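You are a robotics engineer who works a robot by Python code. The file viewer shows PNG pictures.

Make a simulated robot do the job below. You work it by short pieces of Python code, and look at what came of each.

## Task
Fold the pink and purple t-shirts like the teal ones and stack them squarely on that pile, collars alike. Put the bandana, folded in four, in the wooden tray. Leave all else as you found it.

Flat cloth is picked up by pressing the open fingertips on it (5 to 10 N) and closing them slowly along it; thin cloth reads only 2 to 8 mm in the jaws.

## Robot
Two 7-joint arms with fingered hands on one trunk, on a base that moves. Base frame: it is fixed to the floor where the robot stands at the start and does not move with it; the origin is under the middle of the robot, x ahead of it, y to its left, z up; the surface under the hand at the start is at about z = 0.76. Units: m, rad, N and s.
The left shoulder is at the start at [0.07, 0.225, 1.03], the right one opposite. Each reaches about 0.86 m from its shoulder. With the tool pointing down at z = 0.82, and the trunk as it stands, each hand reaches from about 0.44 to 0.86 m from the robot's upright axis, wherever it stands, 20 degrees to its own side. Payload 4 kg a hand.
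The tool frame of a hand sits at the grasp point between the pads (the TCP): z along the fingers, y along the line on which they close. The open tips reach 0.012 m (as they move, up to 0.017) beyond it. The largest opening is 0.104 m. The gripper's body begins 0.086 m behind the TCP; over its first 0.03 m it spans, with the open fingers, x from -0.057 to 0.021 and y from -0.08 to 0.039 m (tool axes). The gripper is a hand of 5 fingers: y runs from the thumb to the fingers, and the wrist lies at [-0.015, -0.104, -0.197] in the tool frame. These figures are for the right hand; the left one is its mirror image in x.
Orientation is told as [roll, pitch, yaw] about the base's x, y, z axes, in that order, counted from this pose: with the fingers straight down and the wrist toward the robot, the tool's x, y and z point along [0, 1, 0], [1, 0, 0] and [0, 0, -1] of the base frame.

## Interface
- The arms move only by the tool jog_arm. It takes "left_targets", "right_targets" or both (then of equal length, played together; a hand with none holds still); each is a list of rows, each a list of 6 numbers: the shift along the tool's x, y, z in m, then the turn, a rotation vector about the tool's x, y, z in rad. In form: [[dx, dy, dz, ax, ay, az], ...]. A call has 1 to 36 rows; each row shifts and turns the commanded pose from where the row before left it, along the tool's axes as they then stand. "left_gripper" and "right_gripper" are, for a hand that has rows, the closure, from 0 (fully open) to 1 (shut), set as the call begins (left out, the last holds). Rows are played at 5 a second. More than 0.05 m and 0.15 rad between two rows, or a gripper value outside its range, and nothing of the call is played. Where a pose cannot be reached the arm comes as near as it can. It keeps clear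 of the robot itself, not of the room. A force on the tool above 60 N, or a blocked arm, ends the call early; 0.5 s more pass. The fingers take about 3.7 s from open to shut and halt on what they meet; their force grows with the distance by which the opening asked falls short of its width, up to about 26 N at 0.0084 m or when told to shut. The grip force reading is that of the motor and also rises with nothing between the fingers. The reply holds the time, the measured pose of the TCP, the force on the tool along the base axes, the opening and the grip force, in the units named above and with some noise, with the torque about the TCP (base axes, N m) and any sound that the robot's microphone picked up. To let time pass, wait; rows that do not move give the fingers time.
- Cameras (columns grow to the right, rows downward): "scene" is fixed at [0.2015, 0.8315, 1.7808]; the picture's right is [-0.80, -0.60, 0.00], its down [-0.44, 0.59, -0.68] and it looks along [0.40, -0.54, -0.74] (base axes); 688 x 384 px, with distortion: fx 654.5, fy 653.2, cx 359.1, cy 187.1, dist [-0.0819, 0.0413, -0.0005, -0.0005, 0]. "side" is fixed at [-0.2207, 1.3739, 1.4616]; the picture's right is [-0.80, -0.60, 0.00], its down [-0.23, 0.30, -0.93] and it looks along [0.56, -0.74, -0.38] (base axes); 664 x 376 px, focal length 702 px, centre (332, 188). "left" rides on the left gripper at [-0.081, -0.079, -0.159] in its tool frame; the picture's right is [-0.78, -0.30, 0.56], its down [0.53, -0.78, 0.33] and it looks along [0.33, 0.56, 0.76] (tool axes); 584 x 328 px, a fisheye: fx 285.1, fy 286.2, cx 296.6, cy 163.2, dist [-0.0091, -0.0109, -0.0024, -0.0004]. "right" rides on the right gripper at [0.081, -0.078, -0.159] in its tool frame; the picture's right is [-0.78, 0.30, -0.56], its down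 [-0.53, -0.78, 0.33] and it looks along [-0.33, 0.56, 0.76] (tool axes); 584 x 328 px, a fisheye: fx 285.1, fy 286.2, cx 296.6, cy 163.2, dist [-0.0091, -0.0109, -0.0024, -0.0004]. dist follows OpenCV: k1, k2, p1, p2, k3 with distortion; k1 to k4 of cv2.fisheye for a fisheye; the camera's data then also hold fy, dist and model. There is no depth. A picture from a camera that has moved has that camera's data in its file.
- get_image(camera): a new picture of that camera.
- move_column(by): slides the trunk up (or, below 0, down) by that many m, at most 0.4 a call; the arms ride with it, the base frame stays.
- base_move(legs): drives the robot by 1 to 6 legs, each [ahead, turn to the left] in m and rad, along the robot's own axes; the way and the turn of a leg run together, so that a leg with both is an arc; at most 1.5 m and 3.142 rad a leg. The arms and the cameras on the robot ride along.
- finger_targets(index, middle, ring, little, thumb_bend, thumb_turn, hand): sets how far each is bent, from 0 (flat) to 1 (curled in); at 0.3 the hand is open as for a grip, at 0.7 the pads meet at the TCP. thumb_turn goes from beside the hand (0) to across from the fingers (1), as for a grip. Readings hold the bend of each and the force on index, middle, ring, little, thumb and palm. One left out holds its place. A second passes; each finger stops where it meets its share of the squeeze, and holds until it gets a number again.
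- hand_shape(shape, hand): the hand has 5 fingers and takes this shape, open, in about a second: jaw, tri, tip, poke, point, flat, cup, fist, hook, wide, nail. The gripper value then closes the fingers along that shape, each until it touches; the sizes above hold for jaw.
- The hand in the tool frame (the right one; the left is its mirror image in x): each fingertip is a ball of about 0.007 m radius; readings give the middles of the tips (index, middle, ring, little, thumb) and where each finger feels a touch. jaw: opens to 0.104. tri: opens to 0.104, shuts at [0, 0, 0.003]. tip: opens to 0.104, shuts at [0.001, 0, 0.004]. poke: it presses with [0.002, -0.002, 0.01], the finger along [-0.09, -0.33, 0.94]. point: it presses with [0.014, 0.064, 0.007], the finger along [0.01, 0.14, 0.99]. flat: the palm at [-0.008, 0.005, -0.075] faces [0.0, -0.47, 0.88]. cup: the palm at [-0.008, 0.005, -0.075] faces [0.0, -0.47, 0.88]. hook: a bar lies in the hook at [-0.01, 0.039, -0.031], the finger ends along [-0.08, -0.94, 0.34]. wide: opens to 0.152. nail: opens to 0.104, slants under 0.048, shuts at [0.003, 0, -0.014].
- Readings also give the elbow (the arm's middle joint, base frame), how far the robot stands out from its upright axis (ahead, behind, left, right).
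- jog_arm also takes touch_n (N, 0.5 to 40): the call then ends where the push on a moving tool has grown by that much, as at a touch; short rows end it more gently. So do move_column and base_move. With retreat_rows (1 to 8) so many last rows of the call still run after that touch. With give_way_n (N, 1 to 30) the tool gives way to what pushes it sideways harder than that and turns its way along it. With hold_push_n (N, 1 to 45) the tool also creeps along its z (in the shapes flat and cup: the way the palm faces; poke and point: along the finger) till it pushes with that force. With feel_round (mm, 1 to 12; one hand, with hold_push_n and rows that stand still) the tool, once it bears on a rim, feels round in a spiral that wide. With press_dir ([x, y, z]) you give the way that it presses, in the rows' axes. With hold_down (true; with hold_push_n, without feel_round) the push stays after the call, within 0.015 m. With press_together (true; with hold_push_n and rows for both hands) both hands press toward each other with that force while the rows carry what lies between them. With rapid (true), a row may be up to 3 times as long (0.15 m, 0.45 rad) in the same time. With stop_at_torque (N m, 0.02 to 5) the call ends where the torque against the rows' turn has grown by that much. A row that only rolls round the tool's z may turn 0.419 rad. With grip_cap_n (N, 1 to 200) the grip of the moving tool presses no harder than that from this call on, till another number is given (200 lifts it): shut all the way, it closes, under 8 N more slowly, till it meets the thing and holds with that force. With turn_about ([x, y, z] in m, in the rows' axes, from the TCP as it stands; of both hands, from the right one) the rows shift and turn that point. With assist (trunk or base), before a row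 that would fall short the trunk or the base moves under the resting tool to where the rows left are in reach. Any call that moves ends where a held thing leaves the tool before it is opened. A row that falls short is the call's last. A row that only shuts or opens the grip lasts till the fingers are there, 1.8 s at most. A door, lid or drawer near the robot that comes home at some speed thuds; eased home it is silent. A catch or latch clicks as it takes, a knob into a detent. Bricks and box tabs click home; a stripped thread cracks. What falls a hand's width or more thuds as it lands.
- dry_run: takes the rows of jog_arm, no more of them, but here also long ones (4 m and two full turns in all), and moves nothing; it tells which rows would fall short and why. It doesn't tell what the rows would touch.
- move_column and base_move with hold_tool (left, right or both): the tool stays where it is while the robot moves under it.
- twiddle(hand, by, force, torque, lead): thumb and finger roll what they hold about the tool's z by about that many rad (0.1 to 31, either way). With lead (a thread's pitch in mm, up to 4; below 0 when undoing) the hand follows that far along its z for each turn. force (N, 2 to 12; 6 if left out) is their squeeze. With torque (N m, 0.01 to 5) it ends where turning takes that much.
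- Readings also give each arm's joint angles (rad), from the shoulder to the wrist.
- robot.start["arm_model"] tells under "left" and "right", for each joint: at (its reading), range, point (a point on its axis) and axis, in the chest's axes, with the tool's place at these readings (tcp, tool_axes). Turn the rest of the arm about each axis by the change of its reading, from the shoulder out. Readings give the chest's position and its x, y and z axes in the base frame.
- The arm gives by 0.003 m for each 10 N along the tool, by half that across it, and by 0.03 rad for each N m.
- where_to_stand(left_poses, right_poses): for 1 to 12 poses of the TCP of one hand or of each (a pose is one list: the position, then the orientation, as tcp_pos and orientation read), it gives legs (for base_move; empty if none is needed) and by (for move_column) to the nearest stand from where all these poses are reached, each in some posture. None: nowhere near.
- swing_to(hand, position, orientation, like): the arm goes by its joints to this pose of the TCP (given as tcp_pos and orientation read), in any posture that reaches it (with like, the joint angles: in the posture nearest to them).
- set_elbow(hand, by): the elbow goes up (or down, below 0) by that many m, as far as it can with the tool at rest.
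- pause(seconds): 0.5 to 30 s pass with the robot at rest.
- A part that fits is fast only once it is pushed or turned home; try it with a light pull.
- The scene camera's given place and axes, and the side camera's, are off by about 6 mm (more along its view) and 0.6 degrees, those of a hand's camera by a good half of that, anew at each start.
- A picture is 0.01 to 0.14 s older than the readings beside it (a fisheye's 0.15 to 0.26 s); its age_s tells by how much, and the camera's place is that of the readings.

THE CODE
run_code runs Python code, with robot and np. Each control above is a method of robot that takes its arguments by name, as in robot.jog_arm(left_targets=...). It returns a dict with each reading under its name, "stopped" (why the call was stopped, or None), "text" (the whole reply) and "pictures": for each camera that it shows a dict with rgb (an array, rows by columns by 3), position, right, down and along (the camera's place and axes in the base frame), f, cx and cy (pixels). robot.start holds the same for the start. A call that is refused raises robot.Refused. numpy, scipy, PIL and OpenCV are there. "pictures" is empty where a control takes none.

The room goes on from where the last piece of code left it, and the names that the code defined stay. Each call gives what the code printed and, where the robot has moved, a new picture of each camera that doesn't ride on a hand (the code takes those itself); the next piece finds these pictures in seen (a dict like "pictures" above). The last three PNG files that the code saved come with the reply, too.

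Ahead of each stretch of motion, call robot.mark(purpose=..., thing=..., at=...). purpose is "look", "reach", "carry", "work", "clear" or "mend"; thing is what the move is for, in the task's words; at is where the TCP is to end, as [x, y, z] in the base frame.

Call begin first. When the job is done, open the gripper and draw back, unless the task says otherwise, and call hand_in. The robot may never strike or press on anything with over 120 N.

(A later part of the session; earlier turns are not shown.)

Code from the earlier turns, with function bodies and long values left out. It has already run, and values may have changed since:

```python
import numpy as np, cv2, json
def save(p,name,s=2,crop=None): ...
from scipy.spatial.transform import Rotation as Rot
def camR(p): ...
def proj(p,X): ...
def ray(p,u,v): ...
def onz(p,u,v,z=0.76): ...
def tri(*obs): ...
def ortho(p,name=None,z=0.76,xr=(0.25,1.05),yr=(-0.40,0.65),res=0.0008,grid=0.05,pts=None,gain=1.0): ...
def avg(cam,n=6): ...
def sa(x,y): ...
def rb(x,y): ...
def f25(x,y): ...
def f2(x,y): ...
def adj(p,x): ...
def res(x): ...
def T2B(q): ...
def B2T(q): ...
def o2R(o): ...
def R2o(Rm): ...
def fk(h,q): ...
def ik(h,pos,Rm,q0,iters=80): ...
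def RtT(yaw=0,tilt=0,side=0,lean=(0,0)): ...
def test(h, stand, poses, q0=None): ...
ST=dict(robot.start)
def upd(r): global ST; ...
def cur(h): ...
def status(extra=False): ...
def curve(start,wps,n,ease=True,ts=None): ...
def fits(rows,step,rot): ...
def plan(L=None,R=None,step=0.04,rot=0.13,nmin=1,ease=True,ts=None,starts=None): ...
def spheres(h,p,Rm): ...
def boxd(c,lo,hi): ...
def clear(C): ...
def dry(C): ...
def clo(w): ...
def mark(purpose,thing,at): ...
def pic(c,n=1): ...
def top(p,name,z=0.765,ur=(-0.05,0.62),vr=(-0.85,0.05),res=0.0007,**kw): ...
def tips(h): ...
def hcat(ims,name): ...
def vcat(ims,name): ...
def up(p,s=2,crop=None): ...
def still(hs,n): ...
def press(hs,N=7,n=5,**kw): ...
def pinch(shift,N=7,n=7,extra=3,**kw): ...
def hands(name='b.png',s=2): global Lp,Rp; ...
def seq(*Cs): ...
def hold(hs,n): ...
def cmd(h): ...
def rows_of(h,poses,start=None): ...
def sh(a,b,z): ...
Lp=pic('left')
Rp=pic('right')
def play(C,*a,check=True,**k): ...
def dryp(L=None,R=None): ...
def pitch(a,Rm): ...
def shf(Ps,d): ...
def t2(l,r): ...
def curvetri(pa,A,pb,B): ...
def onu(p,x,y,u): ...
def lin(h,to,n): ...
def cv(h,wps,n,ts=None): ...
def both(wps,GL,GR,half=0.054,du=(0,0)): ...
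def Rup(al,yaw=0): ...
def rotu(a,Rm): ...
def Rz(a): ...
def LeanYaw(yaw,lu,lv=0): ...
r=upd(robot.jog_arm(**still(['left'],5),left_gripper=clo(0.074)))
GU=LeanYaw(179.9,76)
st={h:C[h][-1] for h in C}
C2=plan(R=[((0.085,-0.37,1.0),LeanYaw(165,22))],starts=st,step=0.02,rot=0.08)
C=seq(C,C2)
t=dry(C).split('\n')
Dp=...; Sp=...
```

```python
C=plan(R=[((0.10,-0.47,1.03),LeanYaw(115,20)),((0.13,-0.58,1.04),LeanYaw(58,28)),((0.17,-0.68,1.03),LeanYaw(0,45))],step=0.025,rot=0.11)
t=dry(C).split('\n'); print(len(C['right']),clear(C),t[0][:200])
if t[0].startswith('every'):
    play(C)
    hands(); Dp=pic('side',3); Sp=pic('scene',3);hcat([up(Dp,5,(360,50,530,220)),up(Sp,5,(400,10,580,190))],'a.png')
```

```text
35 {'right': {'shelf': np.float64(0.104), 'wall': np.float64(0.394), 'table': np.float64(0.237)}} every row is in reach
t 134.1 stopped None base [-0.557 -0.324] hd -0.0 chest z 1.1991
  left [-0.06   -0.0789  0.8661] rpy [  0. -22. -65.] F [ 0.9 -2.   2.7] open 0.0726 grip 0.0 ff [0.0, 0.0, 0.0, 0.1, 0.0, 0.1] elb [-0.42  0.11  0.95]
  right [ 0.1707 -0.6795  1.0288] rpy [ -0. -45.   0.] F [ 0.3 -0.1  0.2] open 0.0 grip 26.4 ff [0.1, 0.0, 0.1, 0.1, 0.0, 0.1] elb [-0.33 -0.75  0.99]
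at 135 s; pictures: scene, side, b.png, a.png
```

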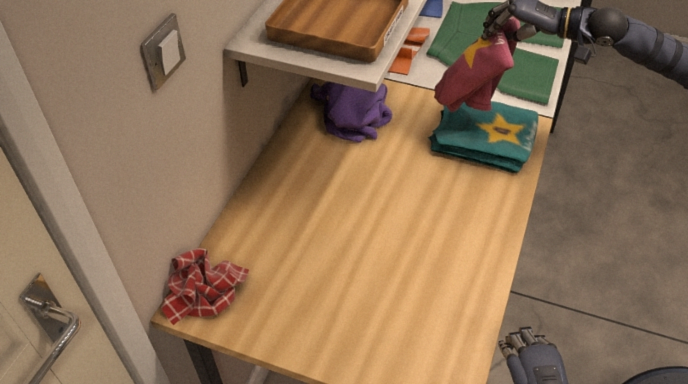

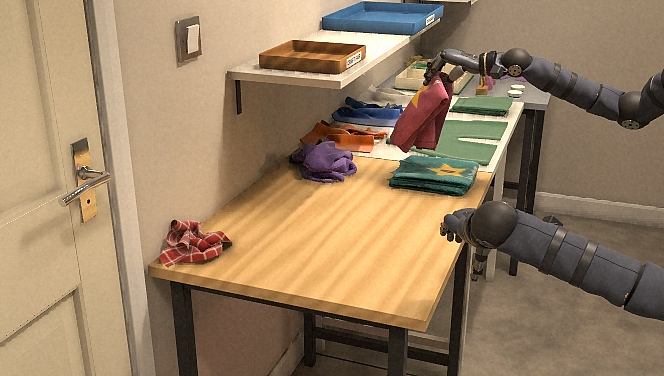

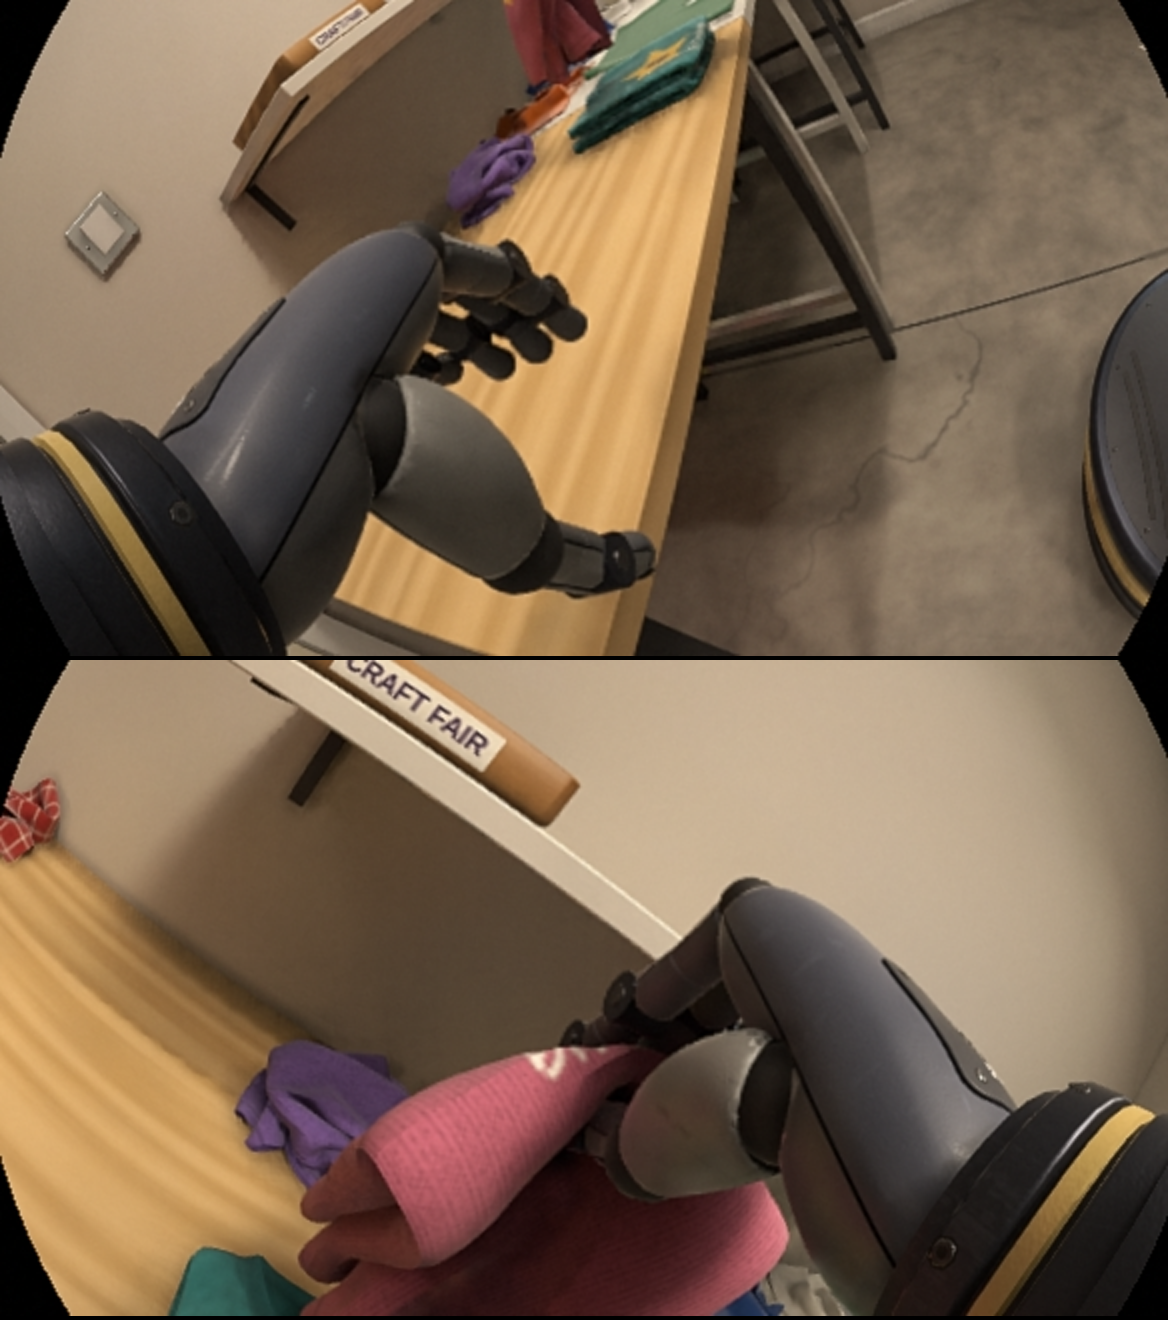

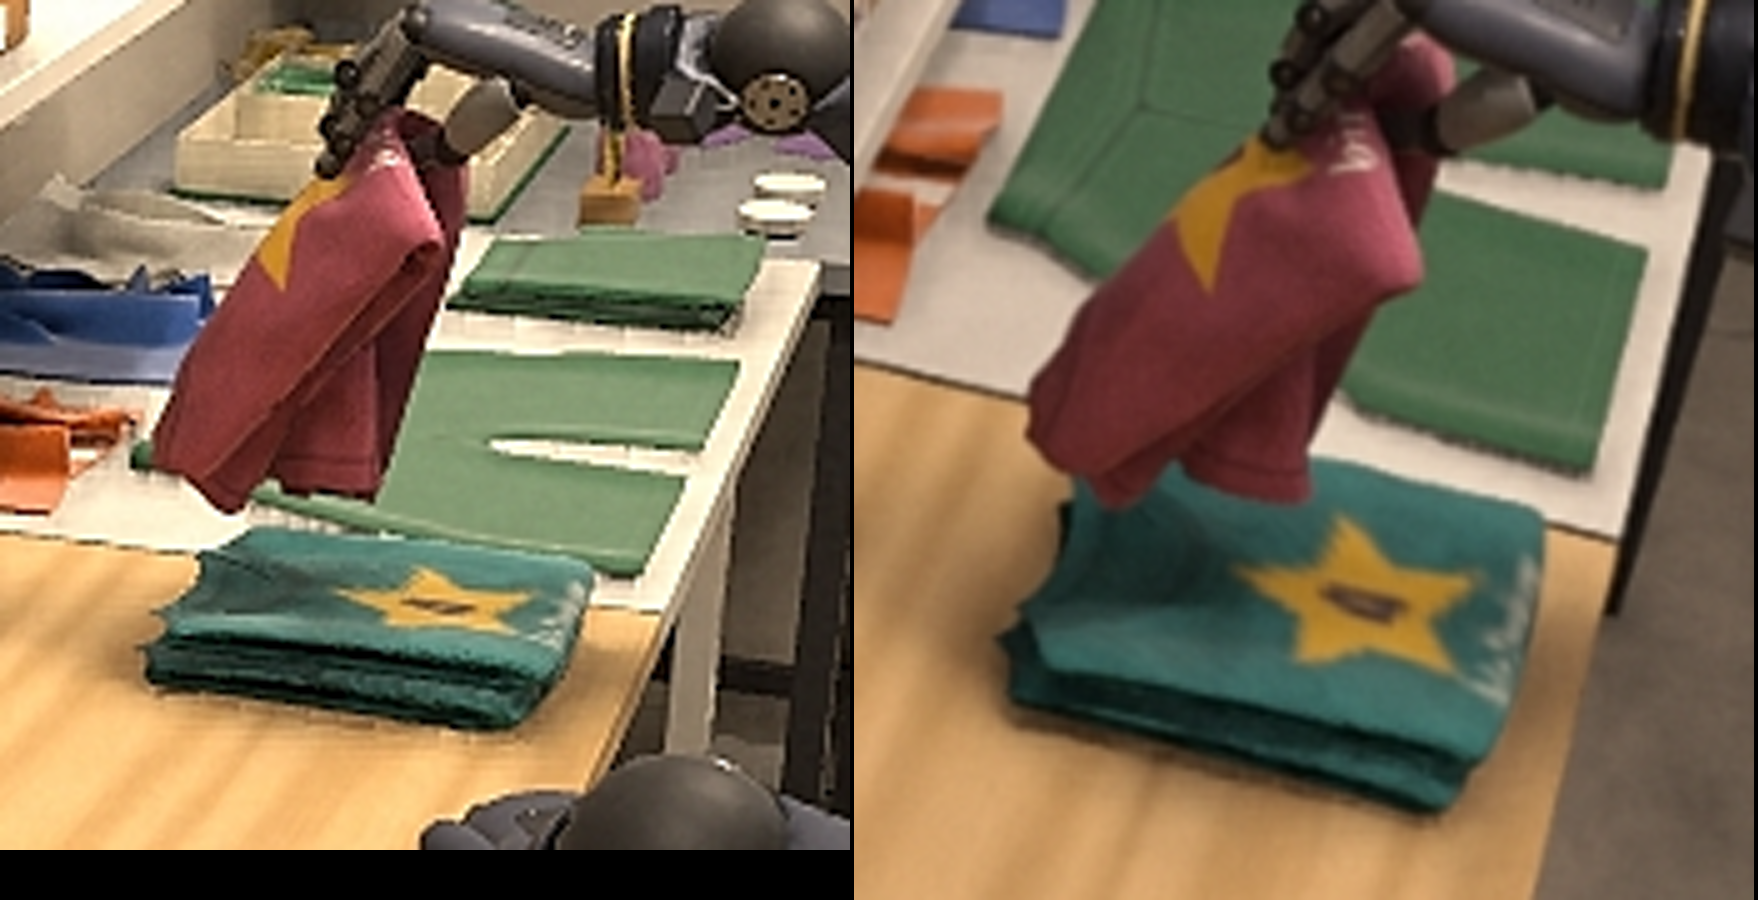

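```python
def dz_(x,y): return (360+x/5,50+y/5)
def sz_(x,y): return (400+(x-854)/5,10+y/5)
print('L fold corner',tri((Dp,*dz_(440,243)),(Sp,*sz_(1420,278)),(Rp,*f2(420,1262-660))))
print('R fold corner',tri((Sp,*sz_(1445,60)),(Rp,*f2(785,1235-660))))
print('L shoulder',tri((Dp,*dz_(228,512)),(Sp,*sz_(1118,505)),(Lp,*f2(540,86))))
print('collar',tri((Dp,*dz_(155,467)),(Sp,*sz_(1032,435))))
print('hem R?',tri((Dp,*dz_(375,500)),(Sp,*sz_(1308,500)),(Lp,*f2(610,45))))
Lp=pic('left',4); Rp=pic('right',4); hcat([up(Lp,8,(235,0,330,60)),up(Rp,3,(130,160,410,328))],'a.png')
```

```text
L fold corner (array([ 0.1081, -0.644 ,  0.9964]), [0.0067, 0.0009, 0.0076])
R fold corner (array([ 0.1238, -0.7479,  1.0332]), [0.0023, 0.0023])
L shoulder (array([ 0.2105, -0.6028,  0.8704]), [0.0113, 0.0083, 0.0077])
collar (array([ 0.261 , -0.6584,  0.8606]), [0.0008, 0.0008])
hem R? (array([ 0.1399, -0.6687,  0.853 ]), [0.0034, 0.0019, 0.0017])
at 135 s; pictures: a.png
```

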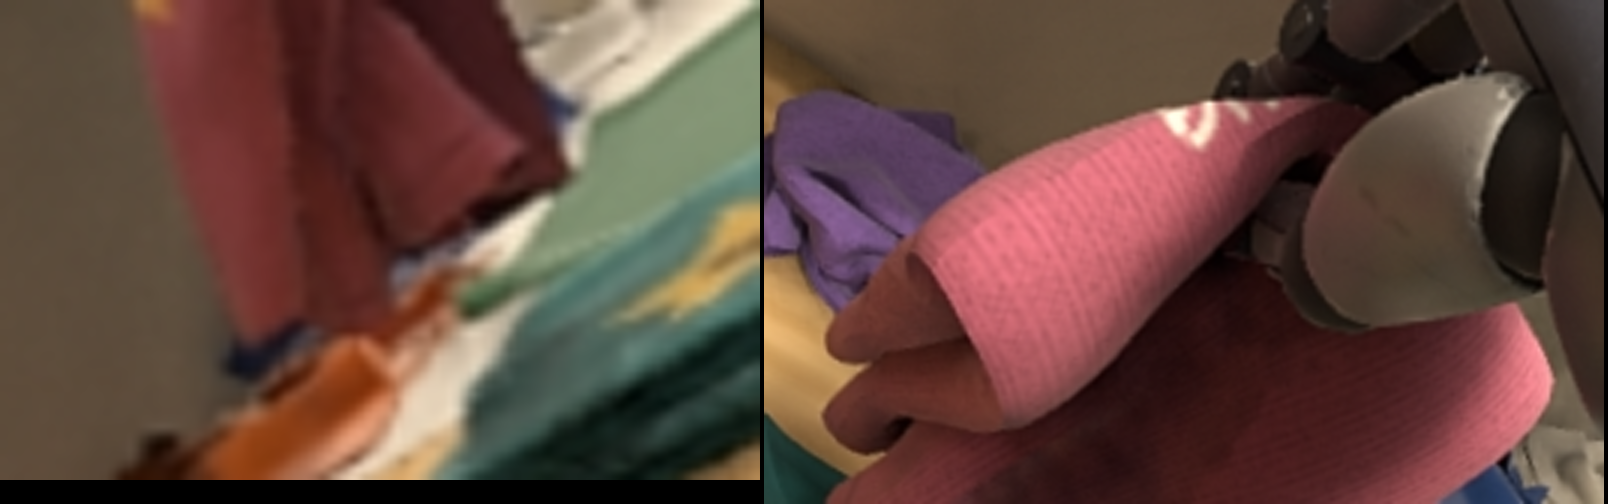

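```python
def rollz(Rm,a): return Rm@Rot.from_euler('z',a,degrees=True).as_matrix()
Rr=rollz(LeanYaw(0,45),-8); print('tool x',Rr[:,0].round(2))
if Rr[2,0]<0: Rr=rollz(LeanYaw(0,45),8)
print('tool x',Rr[:,0].round(2))
C=plan(R=[((0.24,-0.682,1.018),Rr),((0.268,-0.683,1.0),Rr),((0.24,-0.683,0.978),Rr),((0.17,-0.682,0.958),Rr),((0.11,-0.682,0.912),LeanYaw(0,45))],step=0.016)
t=dry(C).split('\n'); print(len(C['right']),clear(C),t[0][:200])
if t[0].startswith('every'):
    play(C)
    hands(); Dp=pic('side',3); Sp=pic('scene',3);hcat([up(Dp,5,(360,70,530,220)),up(Sp,5,(400,30,580,190))],'a.png')
```

```text
tool x [-0.1   0.99 -0.1 ]
tool x [0.1  0.99 0.1 ]
27 {'right': {'shelf': np.float64(0.009), 'wall': np.float64(0.299), 'table': np.float64(0.141)}} every row is in reach
t 141.0 stopped None base [-0.557 -0.324] hd -0.0 chest z 1.1991
  left [-0.0602 -0.0789  0.8662] rpy [  0. -22. -65.] F [ 0.6 -0.5  1.4] open 0.0726 grip 0.0 ff [0.1, 0.1, 0.0, 0.0, 0.1, 0.1] elb [-0.42  0.11  0.95]
  right [ 0.1097 -0.6822  0.9126] rpy [  1. -45.  -0.] F [0.7 0.1 0. ] open 0.0 grip 25.9 ff [0.0, 0.1, 0.0, 0.1, 0.1, 0.0] elb [-0.41 -0.73  0.94]
at 142 s; pictures: scene, side, b.png, a.png
```

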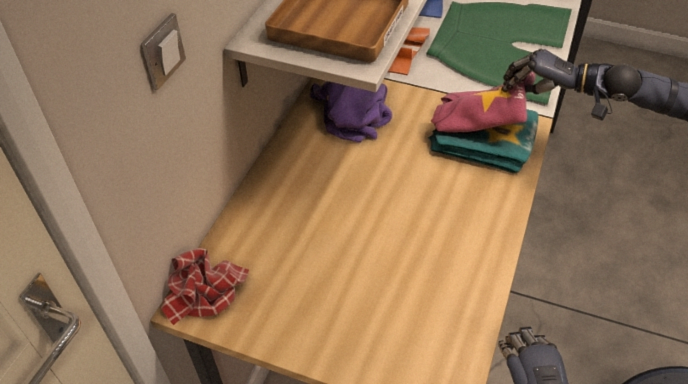

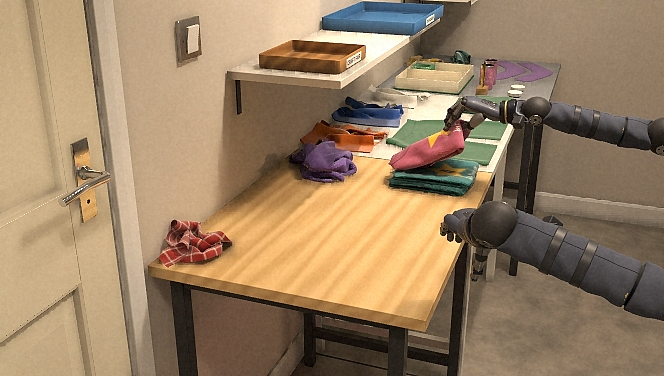

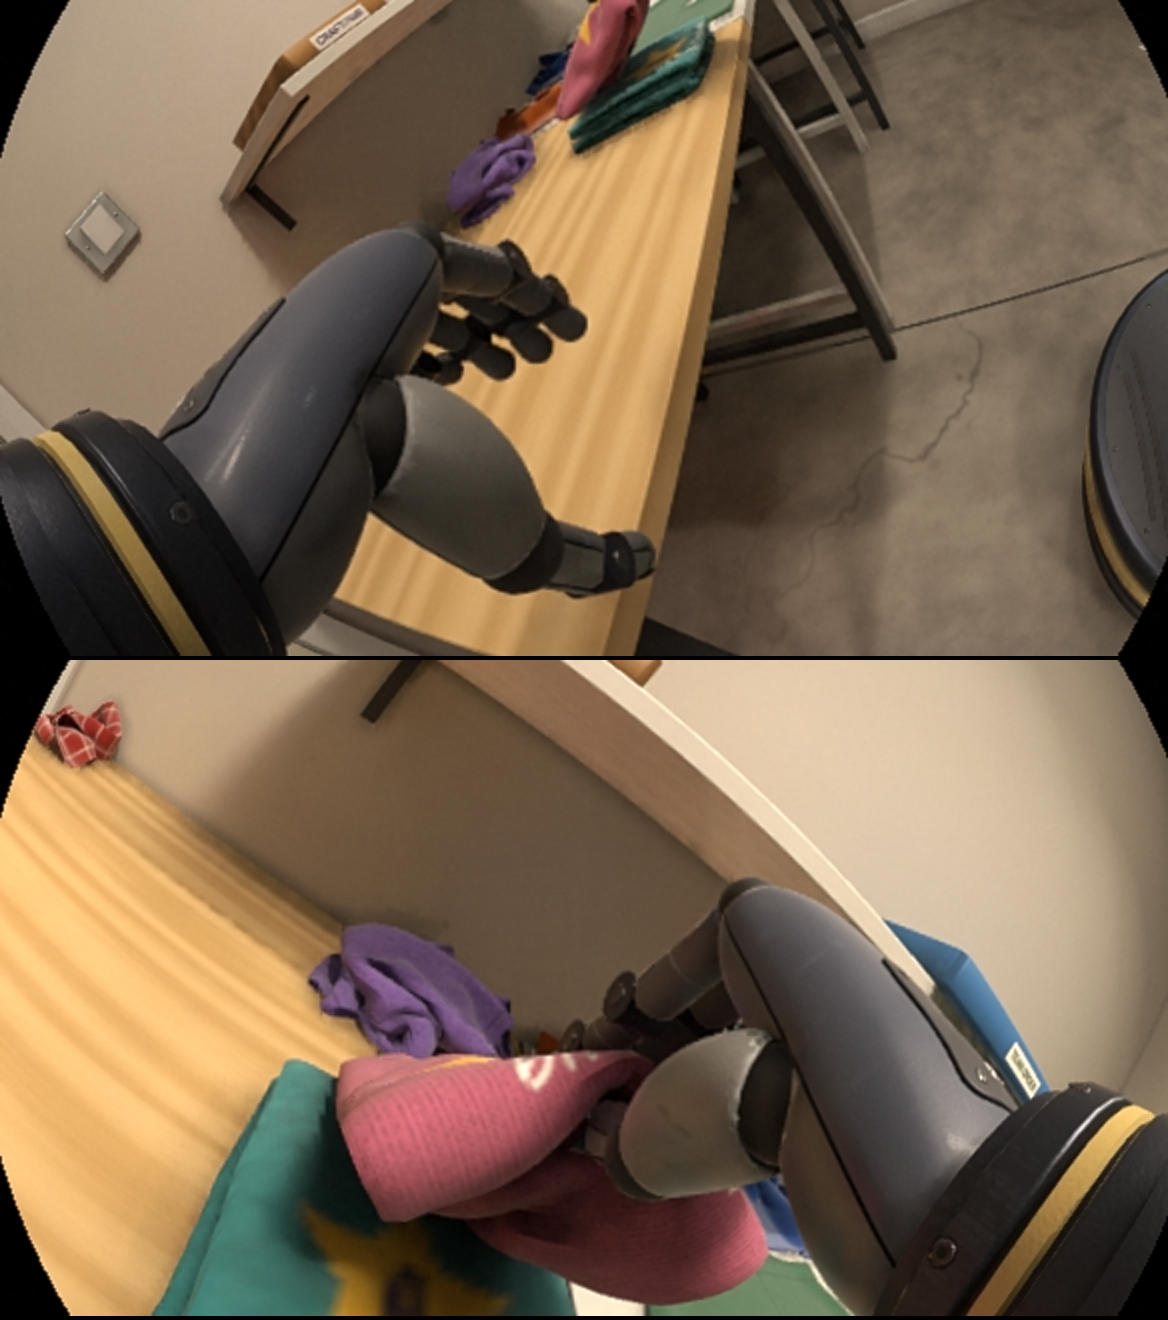

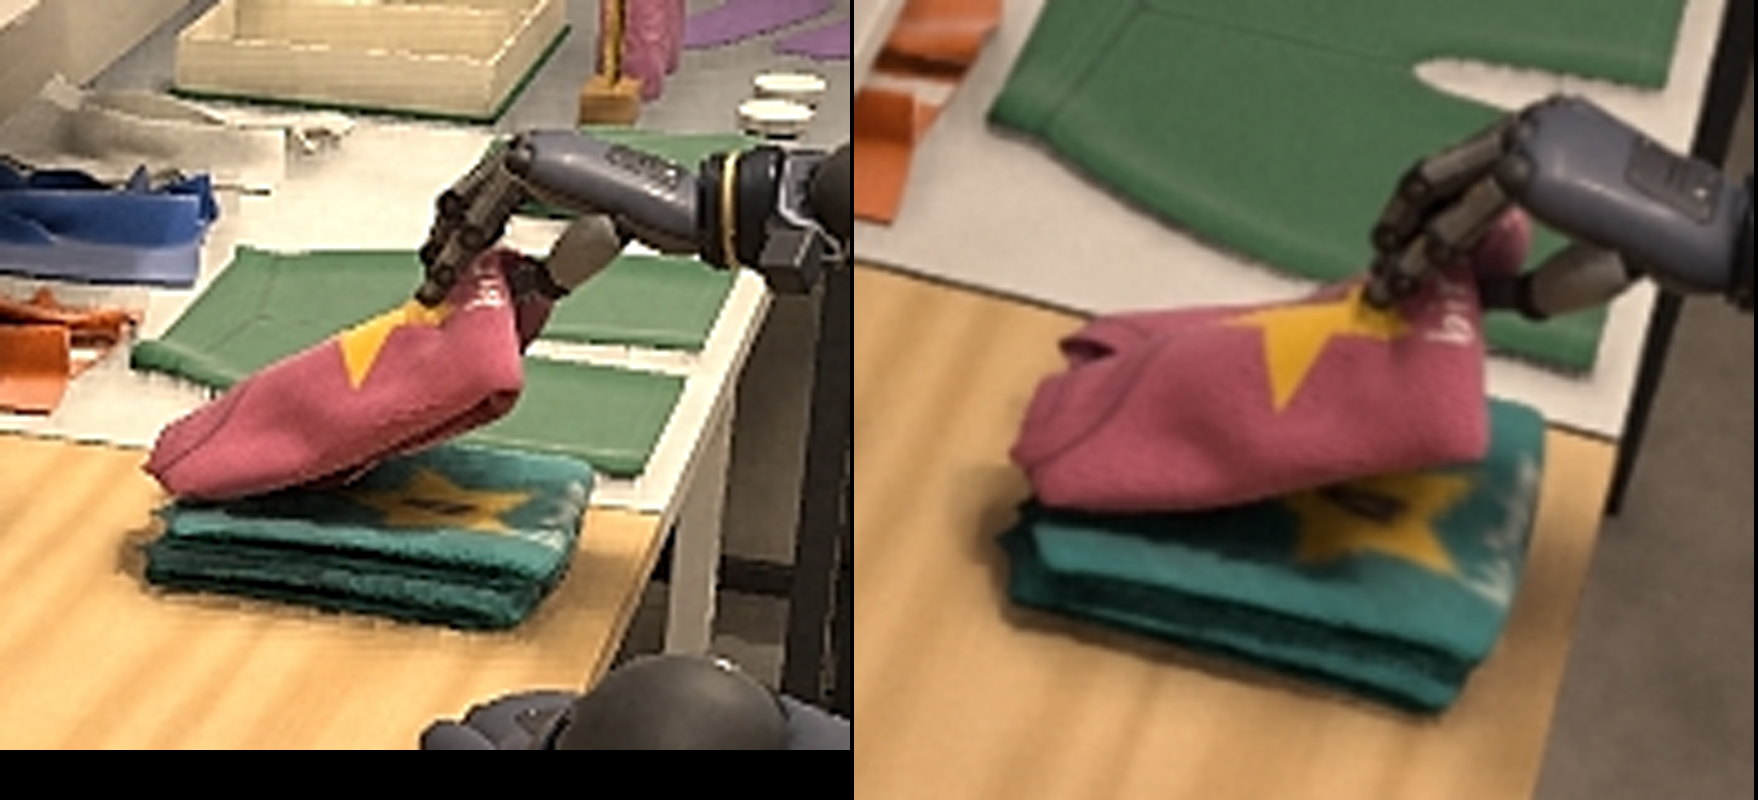

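```python
mark('mend','pink t-shirt',(-0.015,-0.36,0.775))
C=plan(R=[((0.17,-0.675,0.985),LeanYaw(0,28)),((0.17,-0.60,1.035),LeanYaw(5,8)),((0.11,-0.38,1.0),LeanYaw(12,-20))],step=0.028,rot=0.09)
t=dry(C).split('\n'); print(len(C['right']),clear(C),t[0][:200])
if t[0].startswith('every'):
    play(C)
    hands(); Dp=pic('side',3); Sp=pic('scene',3);hcat([up(Dp,4,(340,90,540,280)),up(Sp,4,(400,70,600,280))],'a.png')
```

```text
20 {'right': {'shelf': np.float64(0.063), 'wall': np.float64(0.353), 'table': np.float64(0.155)}} every row is in reach
t 146.8 stopped None base [-0.557 -0.324] hd -0.0 chest z 1.2001
  left [-0.06   -0.0787  0.866 ] rpy [  0. -22. -65.] F [ 0.6 -0.8  1.2] open 0.0726 grip 0.0 ff [0.0, 0.0, 0.1, 0.0, 0.2, 0.1] elb [-0.42  0.11  0.95]
  right [ 0.1098 -0.3791  0.9987] rpy [ 4. 19. 13.] F [ 0.8  0.2 -0.7] open 0.0 grip 26.1 ff [0.1, 0.0, 0.0, 0.0, 0.0, 0.0] elb [-0.17 -0.56  1.11]
at 148 s; pictures: scene, side, b.png, a.png
```

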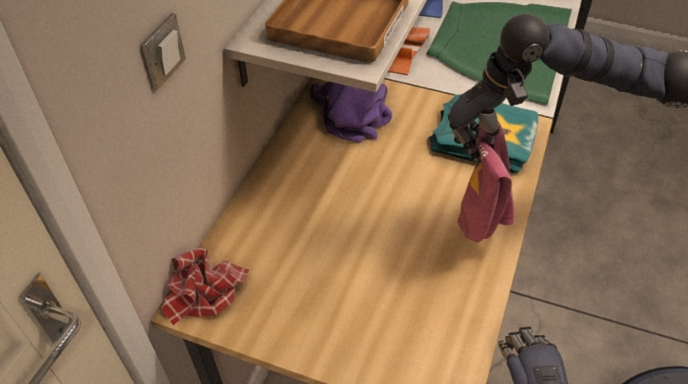

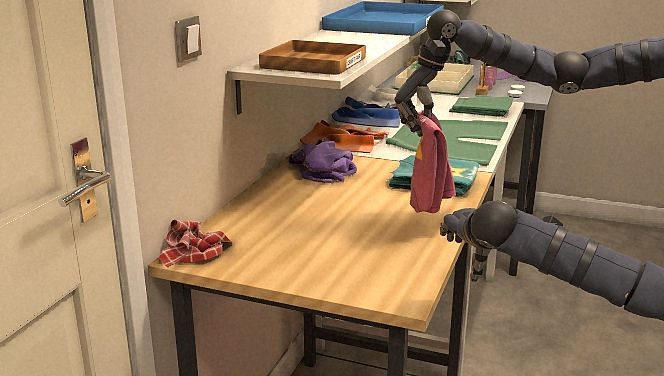

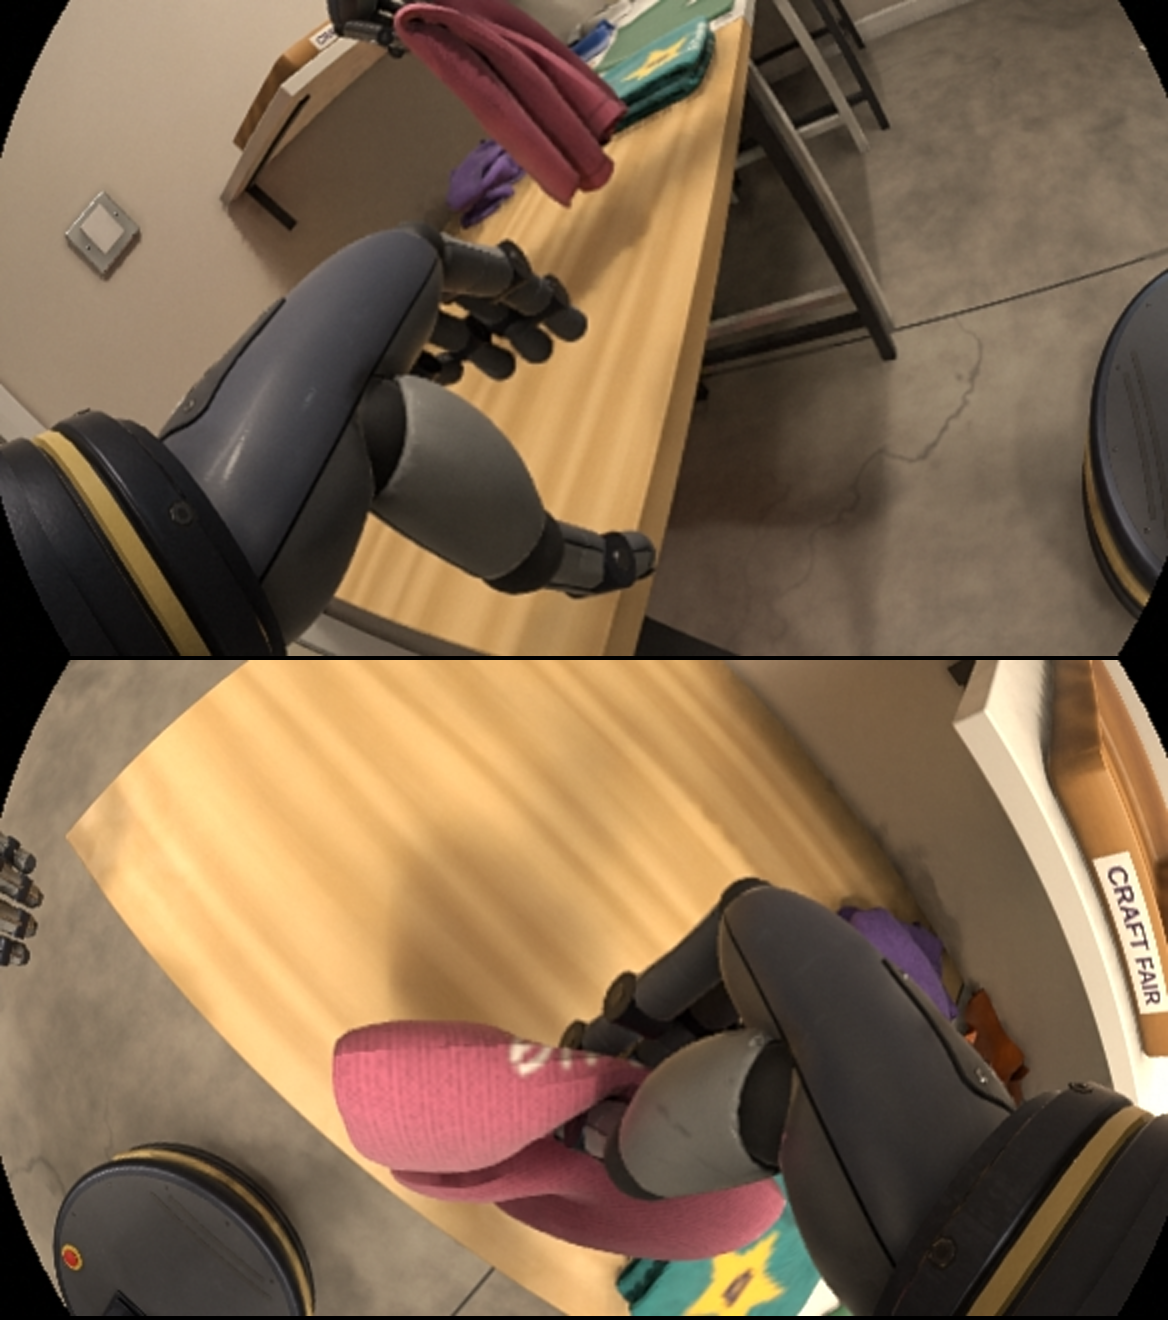

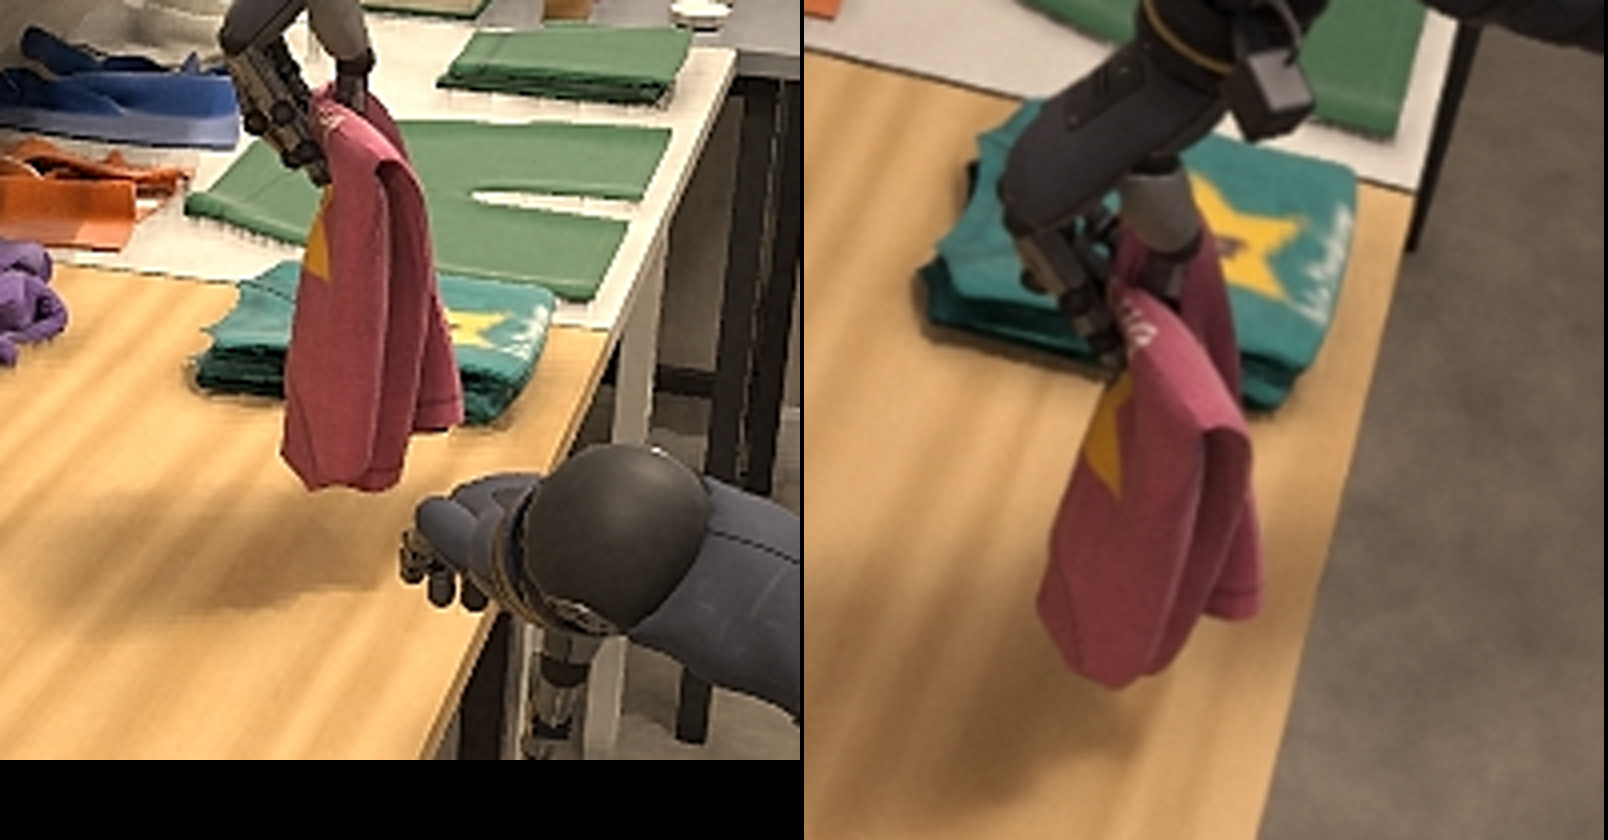

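```python
def dz_(x,y): return (340+x/4,90+y/4)
def sz_(x,y): return (400+(x-804)/4,70+y/4)
print('L corner',tri((Dp,*dz_(388,163)),(Sp,*sz_(1228,430)),(Lp,*f2(402,12)),(Rp,*f2(338,1072-660))))
print('L shoulder',tri((Dp,*dz_(360,486)),(Sp,*sz_(1118,688)),(Lp,*f2(570,205))))
print('hem R',tri((Dp,*dz_(462,422)),(Sp,*sz_(1260,612)),(Lp,*f2(627,112))))
def showpts(p,X,s=3,crop=None):
    im=up(p,s,crop).copy(); o=np.array(crop[:2]) if crop else 0
    for q in proj(p,np.array(X)): cv2.circle(im,tuple(int(a) for a in (q-o+0.5)*s),5,(0,255,0),-1)
    return im
print(tips('right').round(3))
```

```text
L corner (array([ 0.0621, -0.3122,  1.0242]), [0.005, 0.0041, 0.0046, 0.0032])
L shoulder (array([ 0.0766, -0.3172,  0.8351]), [0.0059, 0.0036, 0.0035])
hem R (array([ 0.0259, -0.374 ,  0.8551]), [0.0022, 0.0031, 0.0047])
[[ 0.111 -0.371  0.993]
 [ 0.115 -0.391  0.991]
 [ 0.115 -0.406  0.996]
 [ 0.124 -0.421  1.007]
 [ 0.102 -0.384  0.999]]
at 148 s; pictures: none, as the robot has not moved
```

```python
GL2=pitch(8,LeanYaw(0,0,-48))
g=np.array([0.076,-0.329,0.998]); pre=g-0.07*GL2[:,2]
mark('mend','pink t-shirt',g)
C=plan(L=[((-0.02,-0.14,0.98),RtT(-35,10,0,(0,-15))),(pre,GL2),(g,GL2)],step=0.028,rot=0.11)
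C['right']=[cur('right')]*len(C['left'])
t=dry({'left':C['left']}).split('\n'); print(len(C['left']),clear(C),t[0][:200])
if t[0].startswith('every') and clear(C)['hands']>0:
    play({'left':C['left']}); print(tips('left').round(3))
    hands(); Dp=pic('side',3); Sp=pic('scene',3);hcat([up(Dp,4,(340,60,540,280)),up(Sp,4,(400,70,600,280))],'a.png')
```

```text
20 {'left': {'shelf': np.float64(0.183), 'wall': np.float64(0.435), 'table': np.float64(0.143)}, 'right': {'shelf': np.float64(0.111), 'wall': np.float64(0.395), 'table': np.float64(0.232)}, 'hands': np.float64(0.018)} every row is in reach
t 152.6 stopped None base [-0.557 -0.324] hd -0.0 chest z 1.1993
  left [ 0.0765 -0.3287  0.999 ] rpy [-48.   8.  -0.] F [ 2.1 -1.7  2.1] open 0.0726 grip 0.0 ff [0.1, 0.0, 0.1, 0.1, 0.0, 0.1] elb [-0.25 -0.04  0.98]
  right [ 0.1102 -0.3796  0.9984] rpy [ 4. 19. 13.] F [ 0.7  0.1 -0.7] open 0.0 grip 26.2 ff [0.0, 0.0, 0.1, 0.0, 0.0, 0.1] elb [-0.17 -0.56  1.11]
[[ 0.12  -0.336  0.994]
 [ 0.118 -0.325  0.982]
 [ 0.118 -0.311  0.974]
 [ 0.118 -0.289  0.969]
 [ 0.032 -0.331  1.003]]
at 154 s; pictures: scene, side, b.png, a.png
```

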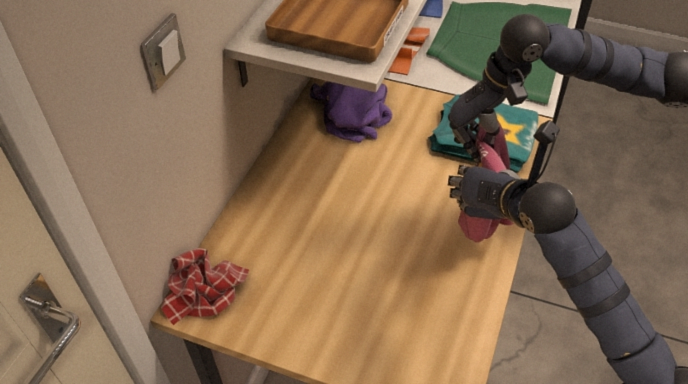

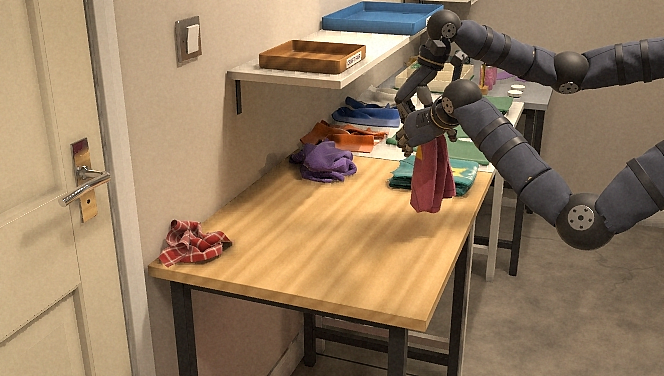

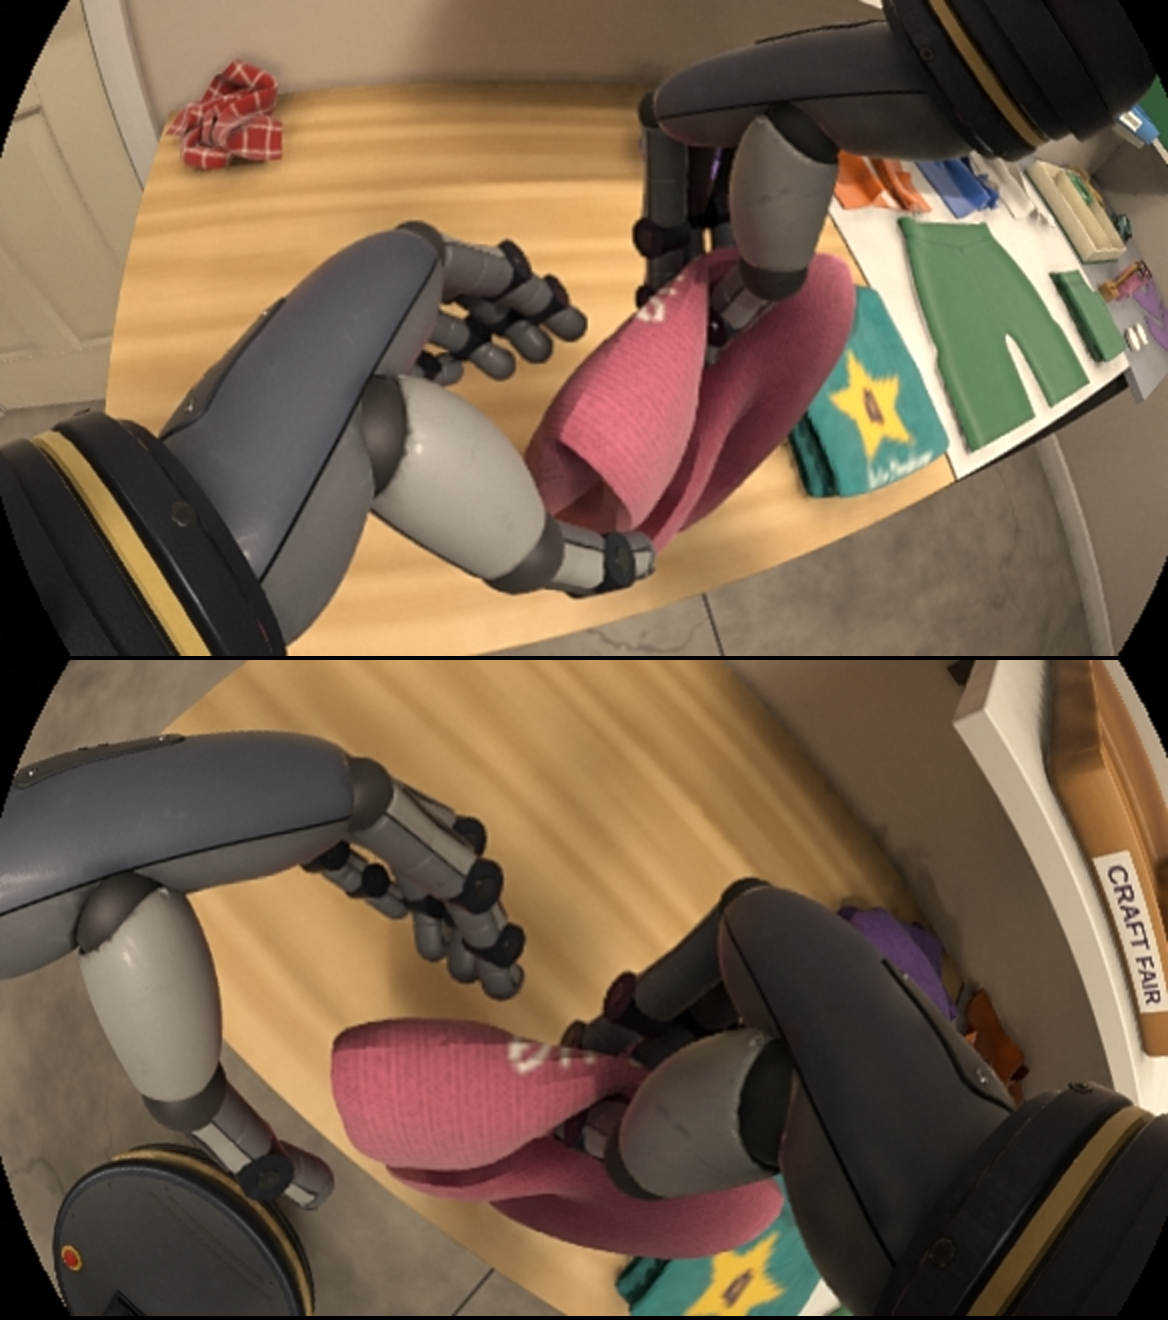

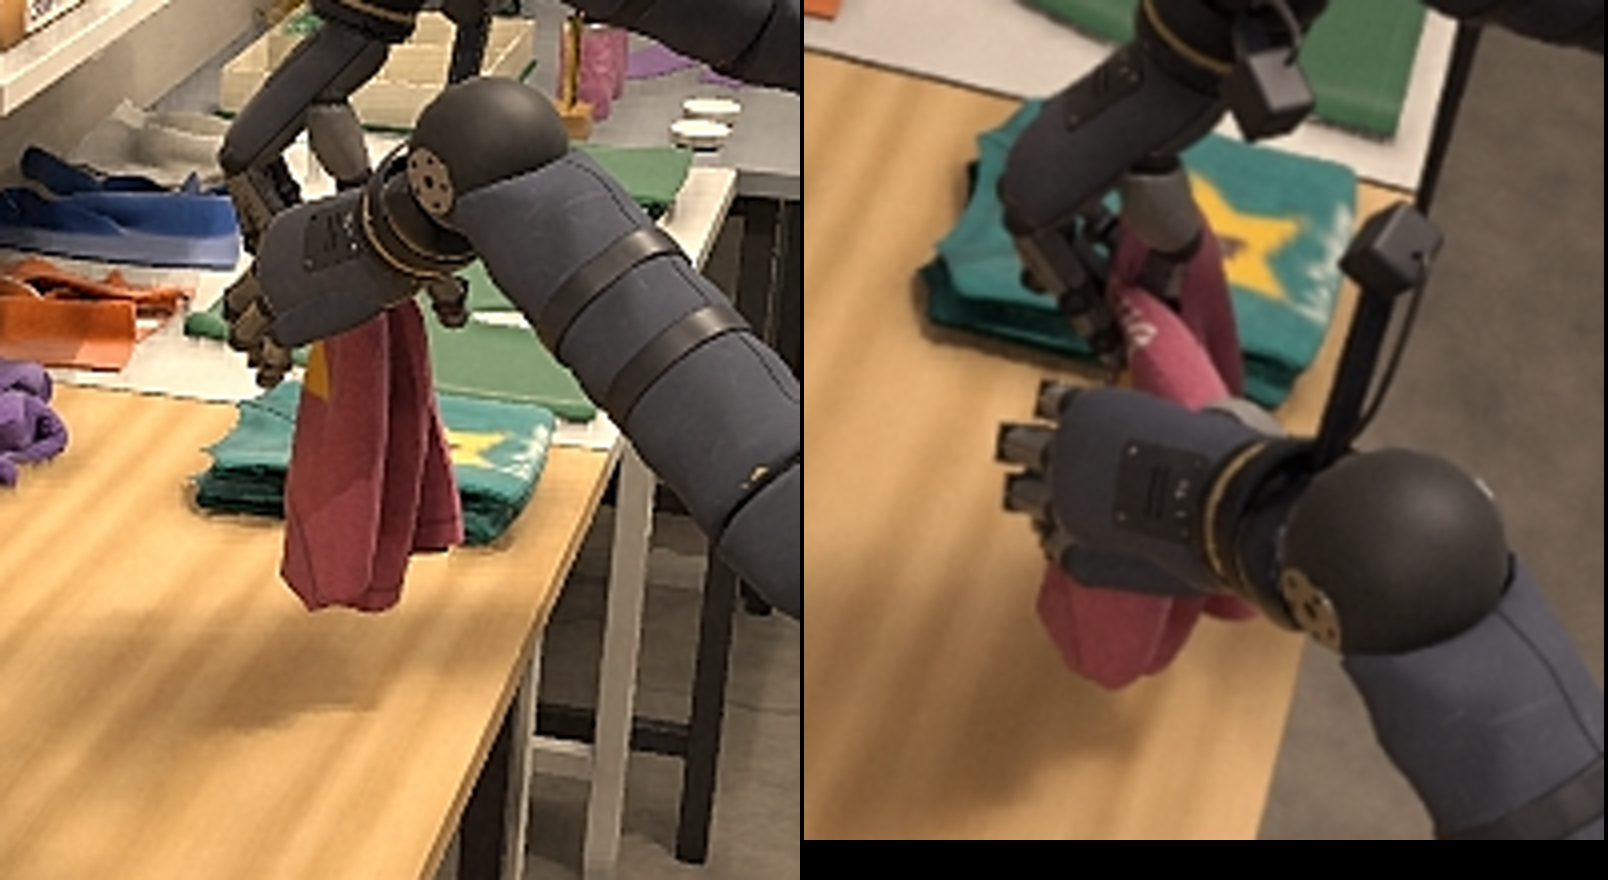

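```python
C={'left':cv('left',[((0.080,-0.329,1.0),GL2),((0.100,-0.319,1.003),GL2)],13,[6,13])}; C['left']+=[C['left'][-1]]*3
play(C,lg=1); print(ST['left_fingertips'])
hands(); Dp=pic('side',3); Sp=pic('scene',3);hcat([up(Dp,4,(340,60,540,280)),up(Sp,4,(400,70,600,280))],'a.png')
```

```text
t 159.7 stopped None base [-0.557 -0.324] hd -0.0 chest z 1.1993
  left [ 0.1003 -0.319   1.0025] rpy [-48.   8.  -0.] F [ 1.7 -3.   1.7] open 0.0 grip 25.5 ff [0.0, 0.0, 0.0, 0.1, 0.0, 0.0] elb [-0.24 -0.04  1.  ]
  right [ 0.1102 -0.3795  0.9986] rpy [ 4. 19. 13.] F [ 0.7  0.4 -0.3] open 0.0 grip 25.8 ff [0.1, 0.1, 0.0, 0.0, 0.0, 0.0] elb [-0.17 -0.56  1.11]
[[-0.0068, 0.0061, 0.0046], [0.0134, 0.0037, 0.0049], [0.0263, -0.0002, 0.0014], [0.0425, 0.0025, -0.0117], [0.0, -0.0104, 0.0024]]
at 160 s; pictures: scene, side, b.png, a.png
```

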